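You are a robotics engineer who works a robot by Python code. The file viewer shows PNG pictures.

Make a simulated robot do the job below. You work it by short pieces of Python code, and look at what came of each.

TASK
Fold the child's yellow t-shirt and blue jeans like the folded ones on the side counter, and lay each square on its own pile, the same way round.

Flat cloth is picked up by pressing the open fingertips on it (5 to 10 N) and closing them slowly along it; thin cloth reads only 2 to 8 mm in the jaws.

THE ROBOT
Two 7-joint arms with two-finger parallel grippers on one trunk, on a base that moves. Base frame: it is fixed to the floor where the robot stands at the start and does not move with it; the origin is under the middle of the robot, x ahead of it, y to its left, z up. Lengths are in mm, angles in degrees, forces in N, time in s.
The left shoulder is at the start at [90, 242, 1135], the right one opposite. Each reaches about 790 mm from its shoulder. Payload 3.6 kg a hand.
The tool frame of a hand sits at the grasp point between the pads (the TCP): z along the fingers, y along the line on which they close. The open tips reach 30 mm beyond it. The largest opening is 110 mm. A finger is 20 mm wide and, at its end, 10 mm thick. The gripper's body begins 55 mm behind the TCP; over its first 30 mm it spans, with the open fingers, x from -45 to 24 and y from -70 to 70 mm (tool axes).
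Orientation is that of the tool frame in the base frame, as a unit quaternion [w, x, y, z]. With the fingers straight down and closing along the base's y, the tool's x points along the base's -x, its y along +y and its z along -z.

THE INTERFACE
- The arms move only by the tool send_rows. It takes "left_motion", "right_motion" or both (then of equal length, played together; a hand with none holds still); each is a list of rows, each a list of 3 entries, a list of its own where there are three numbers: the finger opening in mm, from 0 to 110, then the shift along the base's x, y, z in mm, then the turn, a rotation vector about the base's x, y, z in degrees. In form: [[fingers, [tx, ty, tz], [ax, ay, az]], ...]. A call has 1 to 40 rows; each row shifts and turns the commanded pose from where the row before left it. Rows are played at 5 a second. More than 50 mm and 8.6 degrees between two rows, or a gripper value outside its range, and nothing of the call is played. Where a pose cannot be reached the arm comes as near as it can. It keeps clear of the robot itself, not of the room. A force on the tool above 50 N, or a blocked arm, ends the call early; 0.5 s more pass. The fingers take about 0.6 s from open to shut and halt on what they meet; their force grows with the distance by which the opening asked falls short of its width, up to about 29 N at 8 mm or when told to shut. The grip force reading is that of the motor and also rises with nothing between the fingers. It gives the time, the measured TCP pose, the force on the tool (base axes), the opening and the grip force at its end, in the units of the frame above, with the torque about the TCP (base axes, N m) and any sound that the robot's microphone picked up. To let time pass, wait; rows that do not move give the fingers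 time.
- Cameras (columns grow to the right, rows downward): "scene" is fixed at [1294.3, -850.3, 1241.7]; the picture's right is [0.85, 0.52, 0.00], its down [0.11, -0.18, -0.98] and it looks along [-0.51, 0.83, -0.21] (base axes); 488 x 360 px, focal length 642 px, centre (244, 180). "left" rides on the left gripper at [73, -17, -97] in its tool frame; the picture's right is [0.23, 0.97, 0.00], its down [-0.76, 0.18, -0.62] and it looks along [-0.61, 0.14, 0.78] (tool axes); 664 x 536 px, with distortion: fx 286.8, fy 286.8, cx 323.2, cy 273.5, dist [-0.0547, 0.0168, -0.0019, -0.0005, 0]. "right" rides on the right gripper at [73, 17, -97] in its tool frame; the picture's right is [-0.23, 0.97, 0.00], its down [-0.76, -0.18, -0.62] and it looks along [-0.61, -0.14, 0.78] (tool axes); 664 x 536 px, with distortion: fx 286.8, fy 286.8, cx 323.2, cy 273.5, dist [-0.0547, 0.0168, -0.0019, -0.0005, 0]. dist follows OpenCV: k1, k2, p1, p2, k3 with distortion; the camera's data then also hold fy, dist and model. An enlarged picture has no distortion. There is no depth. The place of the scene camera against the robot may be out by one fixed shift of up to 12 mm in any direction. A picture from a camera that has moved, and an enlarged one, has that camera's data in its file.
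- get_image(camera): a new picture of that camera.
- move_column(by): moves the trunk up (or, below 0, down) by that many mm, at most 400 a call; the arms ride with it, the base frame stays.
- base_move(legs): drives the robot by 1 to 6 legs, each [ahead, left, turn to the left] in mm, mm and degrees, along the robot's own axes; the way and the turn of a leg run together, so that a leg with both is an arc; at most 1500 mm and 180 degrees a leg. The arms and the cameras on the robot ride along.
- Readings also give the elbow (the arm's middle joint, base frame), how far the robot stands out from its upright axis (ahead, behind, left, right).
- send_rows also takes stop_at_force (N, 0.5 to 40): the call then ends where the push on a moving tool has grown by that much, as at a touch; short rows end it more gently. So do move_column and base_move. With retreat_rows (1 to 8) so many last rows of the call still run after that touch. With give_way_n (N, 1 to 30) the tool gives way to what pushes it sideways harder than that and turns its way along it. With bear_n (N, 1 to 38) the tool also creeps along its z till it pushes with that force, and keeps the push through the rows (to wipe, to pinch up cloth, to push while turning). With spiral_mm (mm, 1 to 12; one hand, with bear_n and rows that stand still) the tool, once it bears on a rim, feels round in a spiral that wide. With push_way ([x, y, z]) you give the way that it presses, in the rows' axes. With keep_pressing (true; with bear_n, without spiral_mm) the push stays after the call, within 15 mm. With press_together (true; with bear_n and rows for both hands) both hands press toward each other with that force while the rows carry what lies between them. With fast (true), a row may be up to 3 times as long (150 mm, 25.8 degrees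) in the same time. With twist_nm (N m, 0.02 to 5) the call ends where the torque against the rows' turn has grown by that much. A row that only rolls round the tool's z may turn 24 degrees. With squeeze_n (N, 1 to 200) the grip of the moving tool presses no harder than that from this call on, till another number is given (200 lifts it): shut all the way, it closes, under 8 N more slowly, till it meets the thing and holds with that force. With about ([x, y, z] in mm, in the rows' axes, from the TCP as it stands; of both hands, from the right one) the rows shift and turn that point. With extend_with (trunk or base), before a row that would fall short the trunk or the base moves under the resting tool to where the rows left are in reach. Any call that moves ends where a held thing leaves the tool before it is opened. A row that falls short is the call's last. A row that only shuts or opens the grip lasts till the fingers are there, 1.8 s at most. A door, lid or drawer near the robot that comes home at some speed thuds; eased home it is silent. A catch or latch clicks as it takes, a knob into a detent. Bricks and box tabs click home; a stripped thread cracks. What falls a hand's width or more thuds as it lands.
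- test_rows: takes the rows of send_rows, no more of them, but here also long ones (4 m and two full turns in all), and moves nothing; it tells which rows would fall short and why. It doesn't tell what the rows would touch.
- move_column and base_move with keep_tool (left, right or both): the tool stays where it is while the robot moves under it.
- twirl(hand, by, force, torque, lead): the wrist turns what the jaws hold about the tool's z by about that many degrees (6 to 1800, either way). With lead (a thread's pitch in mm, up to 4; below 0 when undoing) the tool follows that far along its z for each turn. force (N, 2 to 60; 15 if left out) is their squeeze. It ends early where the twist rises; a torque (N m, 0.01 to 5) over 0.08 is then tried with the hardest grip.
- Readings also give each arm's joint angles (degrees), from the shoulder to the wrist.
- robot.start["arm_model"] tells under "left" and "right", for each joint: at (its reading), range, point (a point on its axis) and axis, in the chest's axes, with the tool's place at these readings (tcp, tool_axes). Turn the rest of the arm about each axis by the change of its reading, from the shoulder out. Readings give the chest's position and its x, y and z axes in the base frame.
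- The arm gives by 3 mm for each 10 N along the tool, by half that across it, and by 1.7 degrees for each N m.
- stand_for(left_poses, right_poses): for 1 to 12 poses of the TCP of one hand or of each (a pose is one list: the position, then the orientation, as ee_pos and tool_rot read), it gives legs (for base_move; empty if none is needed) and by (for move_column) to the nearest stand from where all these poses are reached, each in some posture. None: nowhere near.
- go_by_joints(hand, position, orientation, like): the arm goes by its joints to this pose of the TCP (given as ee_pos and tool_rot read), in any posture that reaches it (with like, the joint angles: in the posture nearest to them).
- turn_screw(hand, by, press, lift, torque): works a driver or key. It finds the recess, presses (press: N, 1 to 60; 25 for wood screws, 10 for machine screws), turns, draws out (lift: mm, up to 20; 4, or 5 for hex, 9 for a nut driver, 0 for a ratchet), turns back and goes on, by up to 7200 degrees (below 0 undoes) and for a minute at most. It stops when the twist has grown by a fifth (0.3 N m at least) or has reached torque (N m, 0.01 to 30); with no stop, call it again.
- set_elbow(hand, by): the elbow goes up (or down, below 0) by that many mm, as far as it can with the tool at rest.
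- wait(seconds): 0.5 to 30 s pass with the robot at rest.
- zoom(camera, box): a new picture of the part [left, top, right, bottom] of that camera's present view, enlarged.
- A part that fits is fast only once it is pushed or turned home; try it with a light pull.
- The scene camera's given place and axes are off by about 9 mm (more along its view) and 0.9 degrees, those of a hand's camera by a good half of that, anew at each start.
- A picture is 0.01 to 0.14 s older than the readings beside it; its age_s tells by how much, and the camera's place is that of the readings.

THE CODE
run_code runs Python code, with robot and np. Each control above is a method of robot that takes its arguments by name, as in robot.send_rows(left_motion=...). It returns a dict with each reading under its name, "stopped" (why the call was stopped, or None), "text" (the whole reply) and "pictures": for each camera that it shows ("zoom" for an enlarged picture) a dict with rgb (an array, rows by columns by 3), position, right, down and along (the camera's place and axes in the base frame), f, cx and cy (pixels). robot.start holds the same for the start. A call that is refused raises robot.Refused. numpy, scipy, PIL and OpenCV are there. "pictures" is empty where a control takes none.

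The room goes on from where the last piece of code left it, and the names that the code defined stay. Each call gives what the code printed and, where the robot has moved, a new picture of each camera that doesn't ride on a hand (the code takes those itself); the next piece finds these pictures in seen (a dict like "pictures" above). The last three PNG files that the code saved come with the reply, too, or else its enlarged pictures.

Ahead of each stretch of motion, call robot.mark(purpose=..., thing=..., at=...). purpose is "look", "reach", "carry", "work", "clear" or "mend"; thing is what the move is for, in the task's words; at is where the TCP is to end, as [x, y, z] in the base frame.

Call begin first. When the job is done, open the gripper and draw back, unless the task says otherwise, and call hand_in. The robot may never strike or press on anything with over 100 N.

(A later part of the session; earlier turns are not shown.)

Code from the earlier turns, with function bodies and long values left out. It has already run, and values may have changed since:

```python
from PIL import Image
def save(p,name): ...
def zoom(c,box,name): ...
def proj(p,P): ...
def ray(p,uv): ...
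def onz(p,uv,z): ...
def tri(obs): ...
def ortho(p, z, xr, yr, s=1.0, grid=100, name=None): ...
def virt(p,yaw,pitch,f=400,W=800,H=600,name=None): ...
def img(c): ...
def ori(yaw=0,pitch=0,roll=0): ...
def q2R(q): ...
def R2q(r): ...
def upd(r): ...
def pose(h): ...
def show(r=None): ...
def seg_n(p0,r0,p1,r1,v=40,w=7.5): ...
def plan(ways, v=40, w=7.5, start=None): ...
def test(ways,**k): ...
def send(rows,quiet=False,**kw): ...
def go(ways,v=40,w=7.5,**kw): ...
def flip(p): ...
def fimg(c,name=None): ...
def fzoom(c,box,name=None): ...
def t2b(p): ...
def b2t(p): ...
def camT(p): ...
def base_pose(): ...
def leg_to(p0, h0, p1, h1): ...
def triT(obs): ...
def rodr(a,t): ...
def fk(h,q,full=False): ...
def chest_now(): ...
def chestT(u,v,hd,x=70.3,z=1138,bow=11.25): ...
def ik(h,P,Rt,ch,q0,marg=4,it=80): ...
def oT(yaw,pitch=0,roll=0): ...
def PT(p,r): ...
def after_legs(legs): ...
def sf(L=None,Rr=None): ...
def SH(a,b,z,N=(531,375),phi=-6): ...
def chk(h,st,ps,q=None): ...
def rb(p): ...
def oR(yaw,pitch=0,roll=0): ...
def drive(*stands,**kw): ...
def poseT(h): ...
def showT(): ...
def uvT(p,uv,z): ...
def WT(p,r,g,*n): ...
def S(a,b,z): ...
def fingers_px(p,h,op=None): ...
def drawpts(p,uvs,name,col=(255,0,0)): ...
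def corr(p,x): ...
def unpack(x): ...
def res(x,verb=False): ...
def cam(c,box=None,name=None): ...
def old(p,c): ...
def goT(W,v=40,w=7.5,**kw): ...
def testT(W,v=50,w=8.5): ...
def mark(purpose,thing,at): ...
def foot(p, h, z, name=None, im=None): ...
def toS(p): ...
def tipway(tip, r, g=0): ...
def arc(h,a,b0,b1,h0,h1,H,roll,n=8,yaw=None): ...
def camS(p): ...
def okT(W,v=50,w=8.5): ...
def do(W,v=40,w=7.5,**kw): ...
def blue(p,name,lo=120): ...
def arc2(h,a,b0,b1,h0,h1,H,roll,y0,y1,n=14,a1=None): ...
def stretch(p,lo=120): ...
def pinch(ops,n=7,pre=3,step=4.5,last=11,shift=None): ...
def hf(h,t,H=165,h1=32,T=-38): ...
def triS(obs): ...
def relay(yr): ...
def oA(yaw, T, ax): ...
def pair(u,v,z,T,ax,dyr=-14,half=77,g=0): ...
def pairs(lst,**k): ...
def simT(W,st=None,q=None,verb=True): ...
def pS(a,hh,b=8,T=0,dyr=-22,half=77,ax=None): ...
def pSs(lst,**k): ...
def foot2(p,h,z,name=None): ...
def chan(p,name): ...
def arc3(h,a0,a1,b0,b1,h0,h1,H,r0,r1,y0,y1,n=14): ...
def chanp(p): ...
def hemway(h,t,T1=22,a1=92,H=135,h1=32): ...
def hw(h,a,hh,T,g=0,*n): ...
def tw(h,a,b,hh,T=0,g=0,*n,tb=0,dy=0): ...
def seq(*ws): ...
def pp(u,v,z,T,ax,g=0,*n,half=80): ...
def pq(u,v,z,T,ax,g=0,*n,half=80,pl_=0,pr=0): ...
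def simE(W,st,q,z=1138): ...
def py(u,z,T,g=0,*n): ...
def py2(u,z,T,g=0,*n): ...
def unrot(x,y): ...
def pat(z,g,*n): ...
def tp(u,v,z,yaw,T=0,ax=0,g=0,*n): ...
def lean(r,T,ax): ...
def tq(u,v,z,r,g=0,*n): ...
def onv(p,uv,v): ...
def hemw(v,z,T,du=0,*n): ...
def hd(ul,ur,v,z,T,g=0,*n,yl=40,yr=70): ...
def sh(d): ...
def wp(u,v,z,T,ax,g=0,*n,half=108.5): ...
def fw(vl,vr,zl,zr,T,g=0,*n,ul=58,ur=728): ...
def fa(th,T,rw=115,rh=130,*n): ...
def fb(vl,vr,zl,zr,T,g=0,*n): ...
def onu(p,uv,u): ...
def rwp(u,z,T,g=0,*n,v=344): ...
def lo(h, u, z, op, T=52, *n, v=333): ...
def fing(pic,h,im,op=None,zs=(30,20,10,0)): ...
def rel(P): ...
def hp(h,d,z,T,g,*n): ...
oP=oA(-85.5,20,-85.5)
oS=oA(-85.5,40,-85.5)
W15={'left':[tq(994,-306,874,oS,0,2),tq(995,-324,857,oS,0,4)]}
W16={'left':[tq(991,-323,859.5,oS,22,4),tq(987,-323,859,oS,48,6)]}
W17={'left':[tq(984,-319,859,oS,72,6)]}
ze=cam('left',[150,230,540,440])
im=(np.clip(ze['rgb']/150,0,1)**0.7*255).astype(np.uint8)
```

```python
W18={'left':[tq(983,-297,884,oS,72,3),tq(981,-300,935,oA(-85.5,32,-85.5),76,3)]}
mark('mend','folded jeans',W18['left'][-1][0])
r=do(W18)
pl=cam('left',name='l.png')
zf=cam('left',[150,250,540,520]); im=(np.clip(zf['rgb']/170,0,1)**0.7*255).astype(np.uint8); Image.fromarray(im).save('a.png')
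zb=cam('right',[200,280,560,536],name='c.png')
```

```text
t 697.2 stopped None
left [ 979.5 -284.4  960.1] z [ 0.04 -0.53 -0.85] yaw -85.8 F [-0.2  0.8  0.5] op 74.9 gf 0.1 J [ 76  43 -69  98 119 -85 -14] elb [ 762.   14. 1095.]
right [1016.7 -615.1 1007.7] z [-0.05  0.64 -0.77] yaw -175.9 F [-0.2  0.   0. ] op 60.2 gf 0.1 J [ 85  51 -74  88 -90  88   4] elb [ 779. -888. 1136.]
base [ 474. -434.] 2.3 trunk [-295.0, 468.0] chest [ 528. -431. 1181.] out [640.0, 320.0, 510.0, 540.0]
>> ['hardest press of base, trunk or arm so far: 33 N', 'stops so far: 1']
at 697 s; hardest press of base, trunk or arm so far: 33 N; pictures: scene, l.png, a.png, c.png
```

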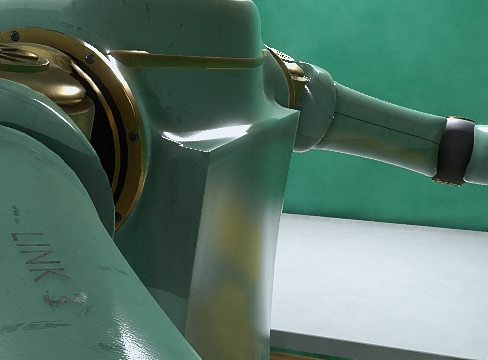

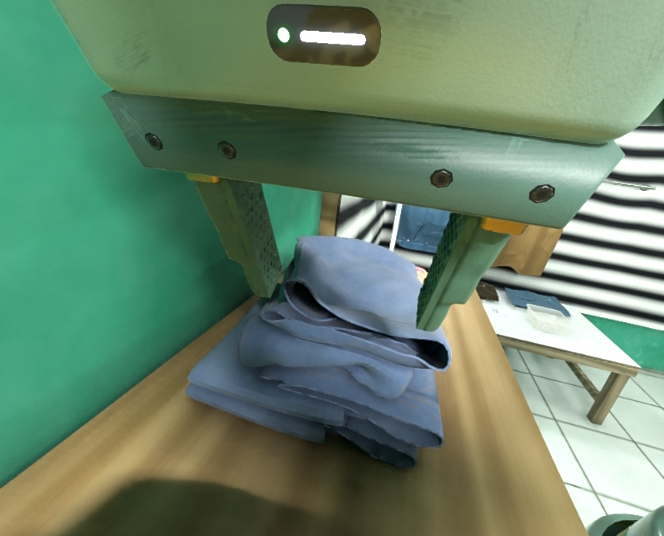

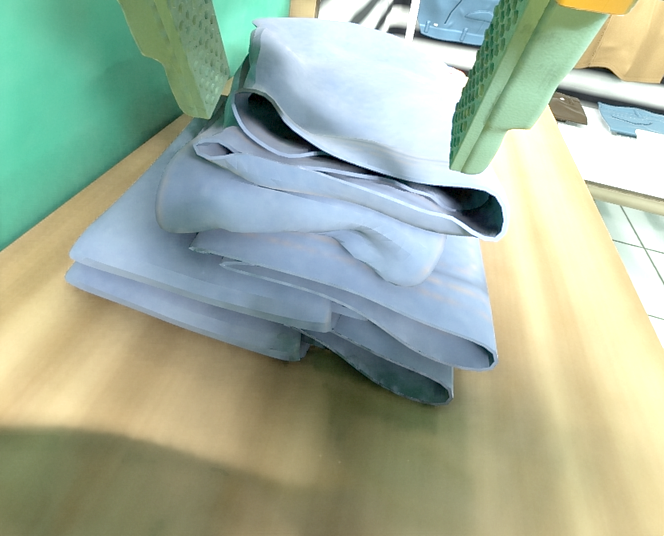

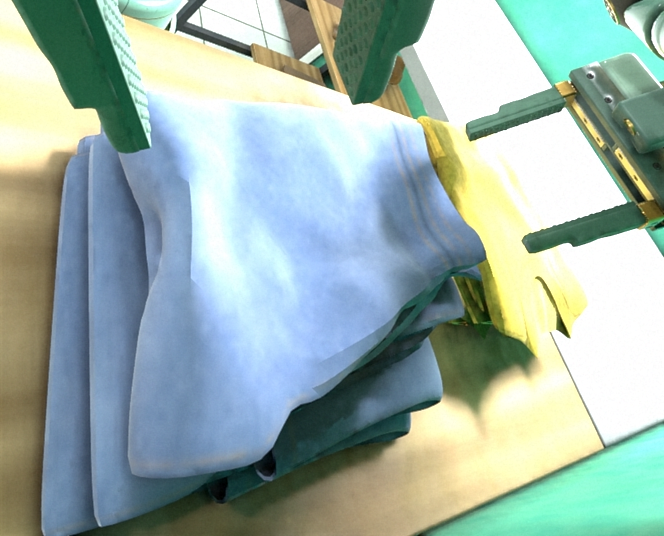

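```python
W19={'left':[tq(978,-350,932,oP,78,4)]}
mark('reach','folded jeans',W19['left'][-1][0])
r=do(W19)
W20={'left':[tq(978,-350,862,oP,78,14)]}
mark('work','folded jeans',W20['left'][-1][0])
r=do(W20,stop_at_force=8)
zf=cam('left',[130,240,560,520]); im=(np.clip(zf['rgb']/170,0,1)**0.7*255).astype(np.uint8); Image.fromarray(im).save('a.png')
zb=cam('right',[200,280,560,536],name='c.png')
```

```text
t 698.5 stopped None
left [ 977.3 -340.2  960.2] z [ 0.03 -0.34 -0.94] yaw -85.3 F [-0.4  0.1  0. ] op 78.0 gf 0.0 J [ 85  32 -78  97 114 -93   3] elb [ 806.  -38. 1116.]
right [1016.7 -615.1 1007.6] z [-0.05  0.64 -0.77] yaw -175.9 F [0.  0.2 0.1] op 60.2 gf 0.0 J [ 85  51 -74  88 -90  88   4] elb [ 779. -888. 1136.]
base [ 474. -434.] 2.3 trunk [-295.0, 468.0] chest [ 528. -431. 1181.] out [640.0, 320.0, 450.0, 540.0]
>> ['hardest press of base, trunk or arm so far: 33 N', 'stops so far: 1']
t 701.6 stopped stopped in row 13 (left hand): the force on the tool changed by as much as was asked; the commanded pose now lies on the row's line, as far along as the tool got
left [ 976.5 -339.3  907.1] z [ 0.03 -0.34 -0.94] yaw -85.1 F [-0.9  1.4  4.4] op 77.0 gf 0.1 J [ 78  31 -79  94 107 -88  -2] elb [ 799.  -42. 1085.]
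right [1016.2 -615.  1007.8] z [-0.05  0.64 -0.77] yaw -175.9 F [-0.1  0.2  0.2] op 60.2 gf 0.0 J [ 85  51 -74  88 -90  88   4] elb [ 779. -888. 1136.]
base [ 474. -434.] 2.3 trunk [-295.0, 468.0] chest [ 528. -431. 1181.] out [640.0, 320.0, 450.0, 540.0]
>> ['hardest press of base, trunk or arm so far: 33 N', 'stops so far: 1', "stopped in row 13 (left hand): the force on the tool changed by as much as was asked; the commanded pose now lies on the row's line, as far along as the tool got"]
at 702 s; hardest press of base, trunk or arm so far: 33 N; pictures: scene, a.png, c.png
```

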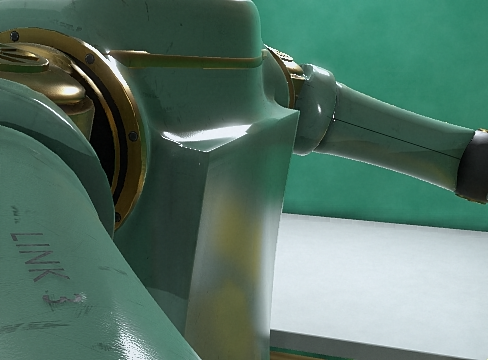

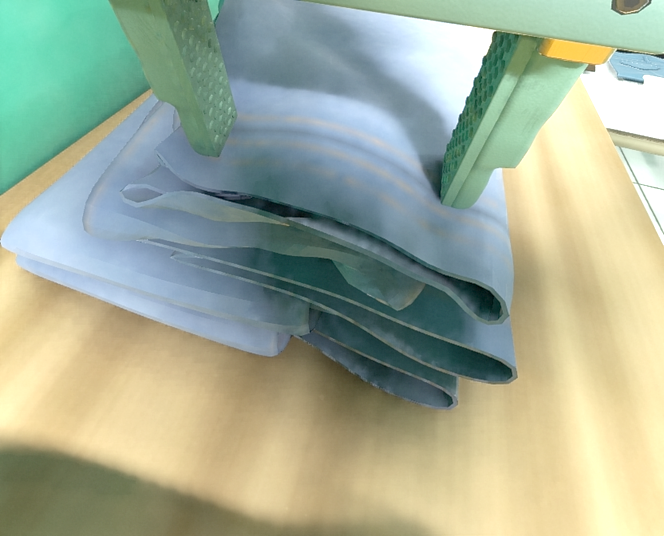

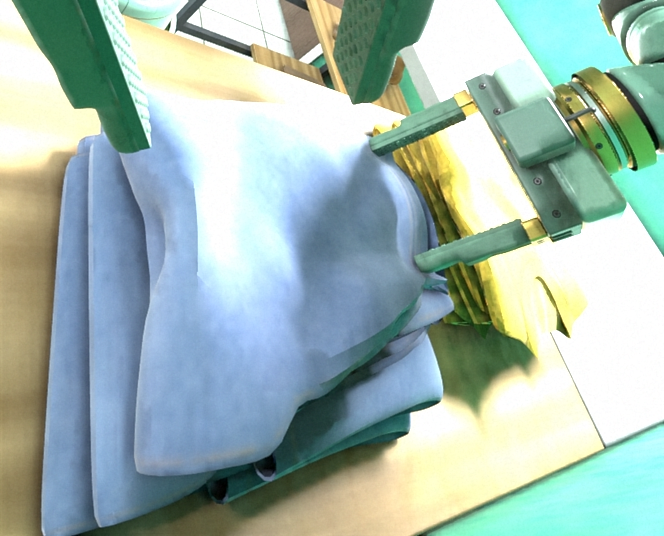

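```python
W21={'left':[tq(978,-348,925,oP,80,3),tq(972,-340,985,oA(-75,18,-85.5),90,3)]}
mark('clear','folded jeans',W21['left'][-1][0])
r=do(W21)
zg=cam('left',[180,230,520,480]); im=(np.clip(zg['rgb']/190,0,1)**0.75*255).astype(np.uint8); Image.fromarray(im).save('a.png')
zb=cam('right',[200,280,560,536],name='c.png'); pl=cam('left',name='l.png')
```

```text
t 703.3 stopped None
left [ 972.2 -332.  1011.6] z [ 0.02 -0.31 -0.95] yaw -75.9 F [-0.6  0.2  0.4] op 89.9 gf 0.1 J [ 93  33 -80  98 124 -98  17] elb [ 810.  -34. 1156.]
right [1016.8 -615.2 1007.5] z [-0.05  0.64 -0.77] yaw -175.9 F [-0.3  0.2  0.1] op 60.2 gf 0.0 J [ 85  51 -74  88 -90  88   4] elb [ 779. -888. 1136.]
base [ 474. -434.] 2.3 trunk [-295.0, 468.0] chest [ 528. -431. 1181.] out [640.0, 320.0, 450.0, 540.0]
>> ['hardest press of base, trunk or arm so far: 33 N', 'stops so far: 1']
at 703 s; hardest press of base, trunk or arm so far: 33 N; pictures: scene, a.png, c.png, l.png
```

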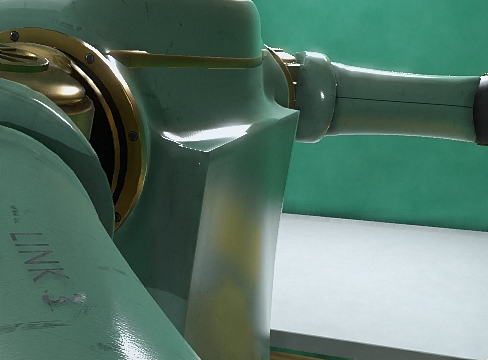

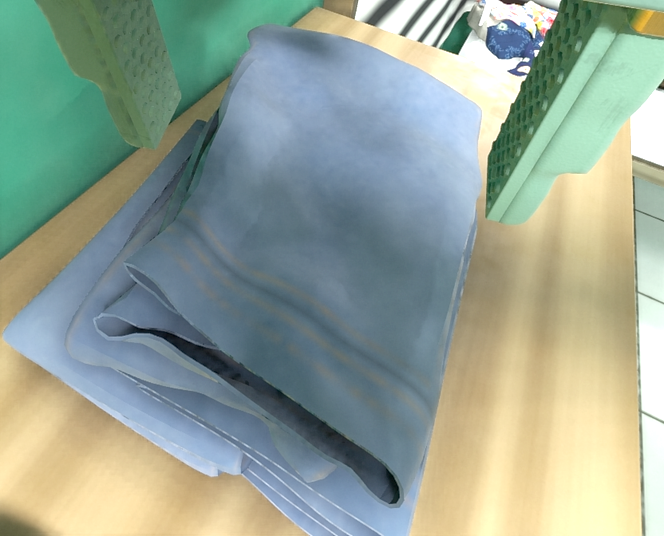

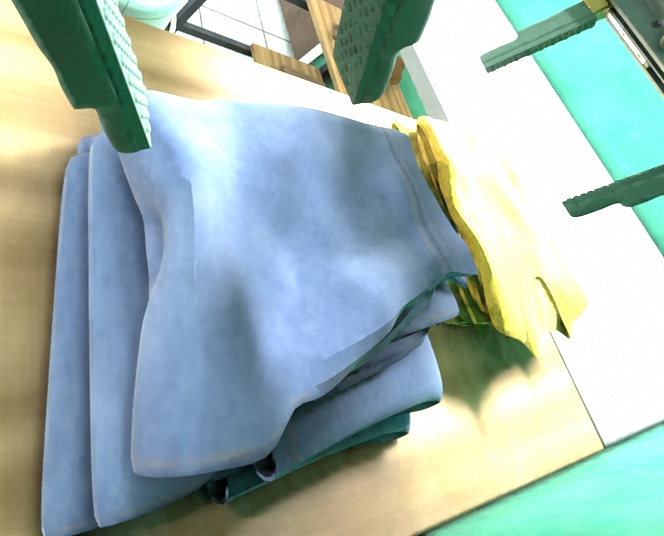

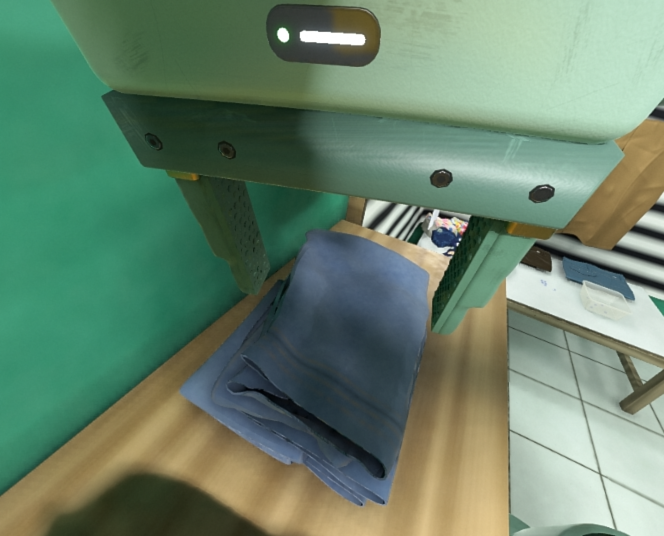

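```python
pR,rR=poseT('right')
W22={'left':[tq(850,-270,1045,oA(0,8,0),100,11)],'right':[tq(880,-650,1030,oA(-175.5,-35,-85.5),100,11)]}
simT(W22)
mark('clear','folded jeans',W22['left'][-1][0])
r=do(W22)
pl=cam('left',name='l.png'); pr=cam('right',name='r.png')
ortho(pl,868,(790,1170),(-640,40),1.4,50,'a.png')
```

```text
left [ 846. -270. 1075.] err 0.0 [ 124.   43.  -99.  130.  133. -101.  115.] elb [ 756.   12. 1280.]
right [ 881. -667. 1055.] err 0.0 [ 87.  75. -71. 120. -89.  89.  14.] elb [ 673. -962. 1167.]
t 705.9 stopped None
left [ 844.9 -269.1 1074.5] z [ 0.14  0.   -0.99] yaw 0.3 F [-0.5 -0.2  0.3] op 99.0 gf 0.1 J [ 126   43 -101  131  132 -100  114] elb [ 753.   11. 1286.]
right [ 881.1 -666.6 1055.1] z [-0.04  0.57 -0.82] yaw -175.5 F [-0.2  0.2  0.2] op 100.1 gf 0.0 J [ 86  75 -69 120 -89  89  15] elb [ 672. -963. 1166.]
base [ 474. -434.] 2.3 trunk [-295.0, 468.0] chest [ 528. -431. 1181.] out [500.0, 320.0, 500.0, 610.0]
>> ['hardest press of base, trunk or arm so far: 33 N', 'stops so far: 1']
at 706 s; hardest press of base, trunk or arm so far: 33 N; pictures: scene, l.png, r.png, a.png
```

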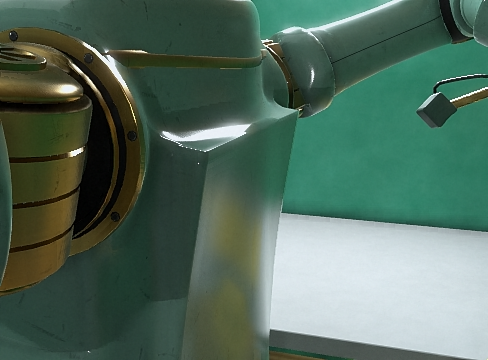

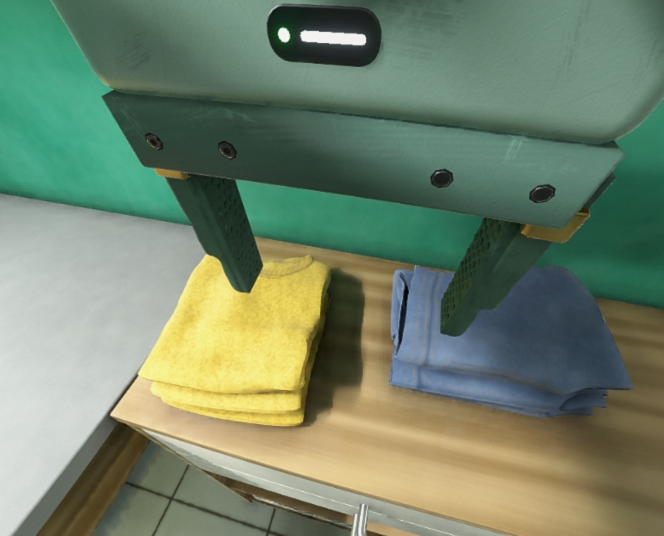

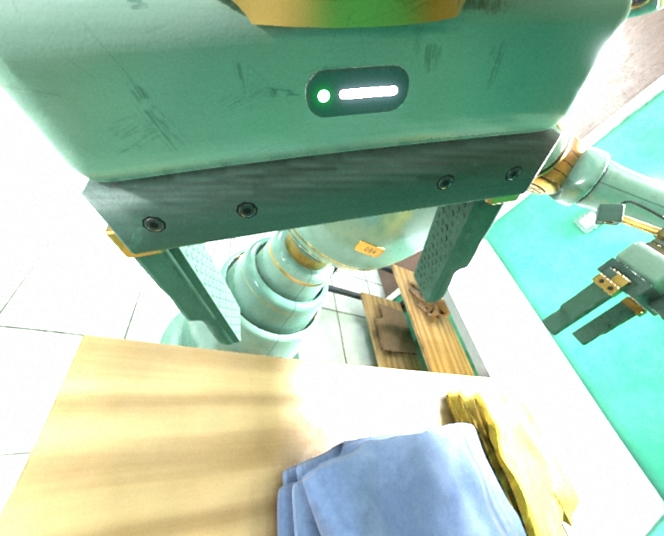

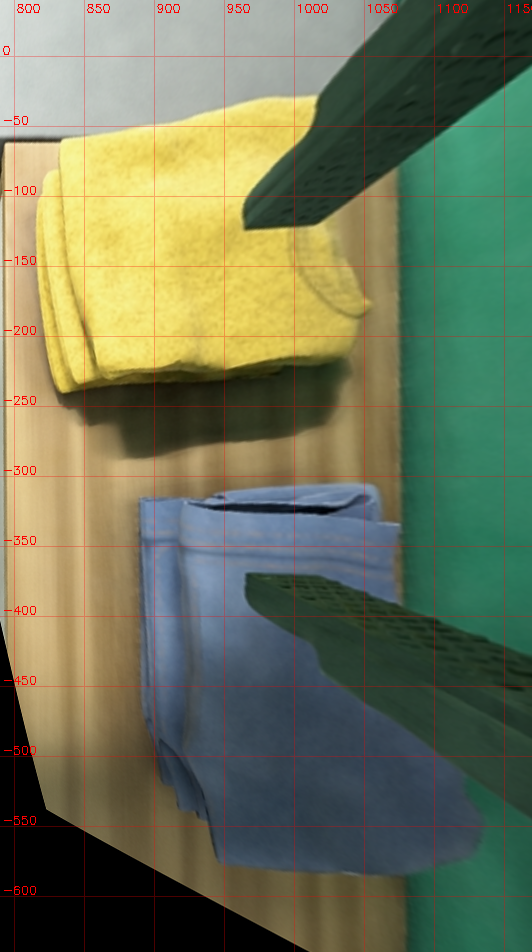

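```python
zy=cam('left',[110,235,360,445],name='a.png'); zj=cam('left',[370,235,650,445],name='b.png')
print('main near corner',tri([(pl,[632,389]),(zg,[478,105]),(zb,[150,95])]))
print('wb near',tri([(pl,[399,356]),(zg,[398,500])]))
print('wb far top',tri([(pl,[414,266]),(zg,[126,265])]))
print('pile wb near',onz(pl,[391,383],834))
```

```text
main near corner (array([ 939. , -563.9,  875.6]), [2.1, 3.4, 1.8])
wb near (array([ 916.4, -319.7,  878. ]), [2.3, 2.3])
wb far top (array([1034.4, -326.9,  902.9]), [0.2, 0.2])
pile wb near [ 906.44348659 -321.71259938  834.        ]
at 706 s; hardest press of base, trunk or arm so far: 33 N; pictures: a.png, b.png
```

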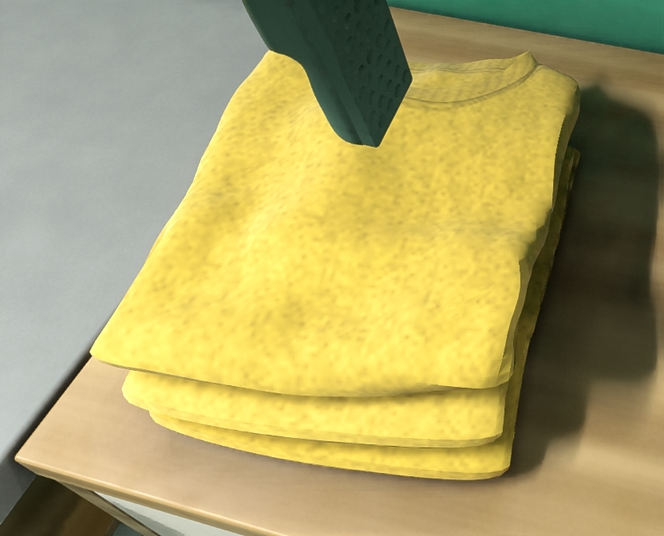

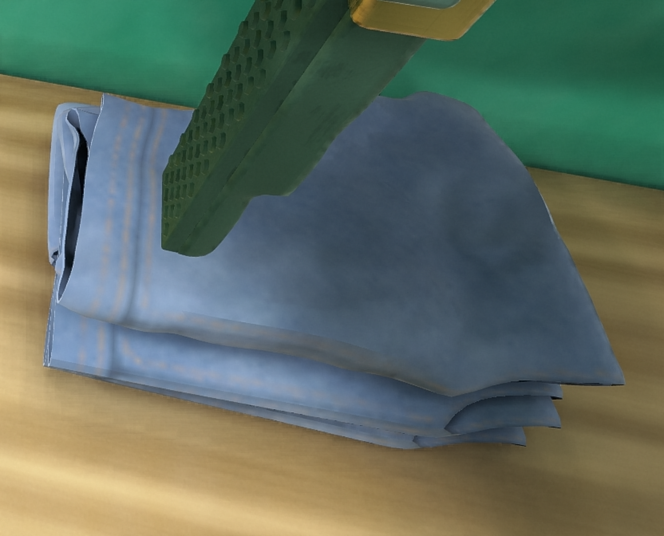

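Request:
hand_in()

```text
Handed in.
```

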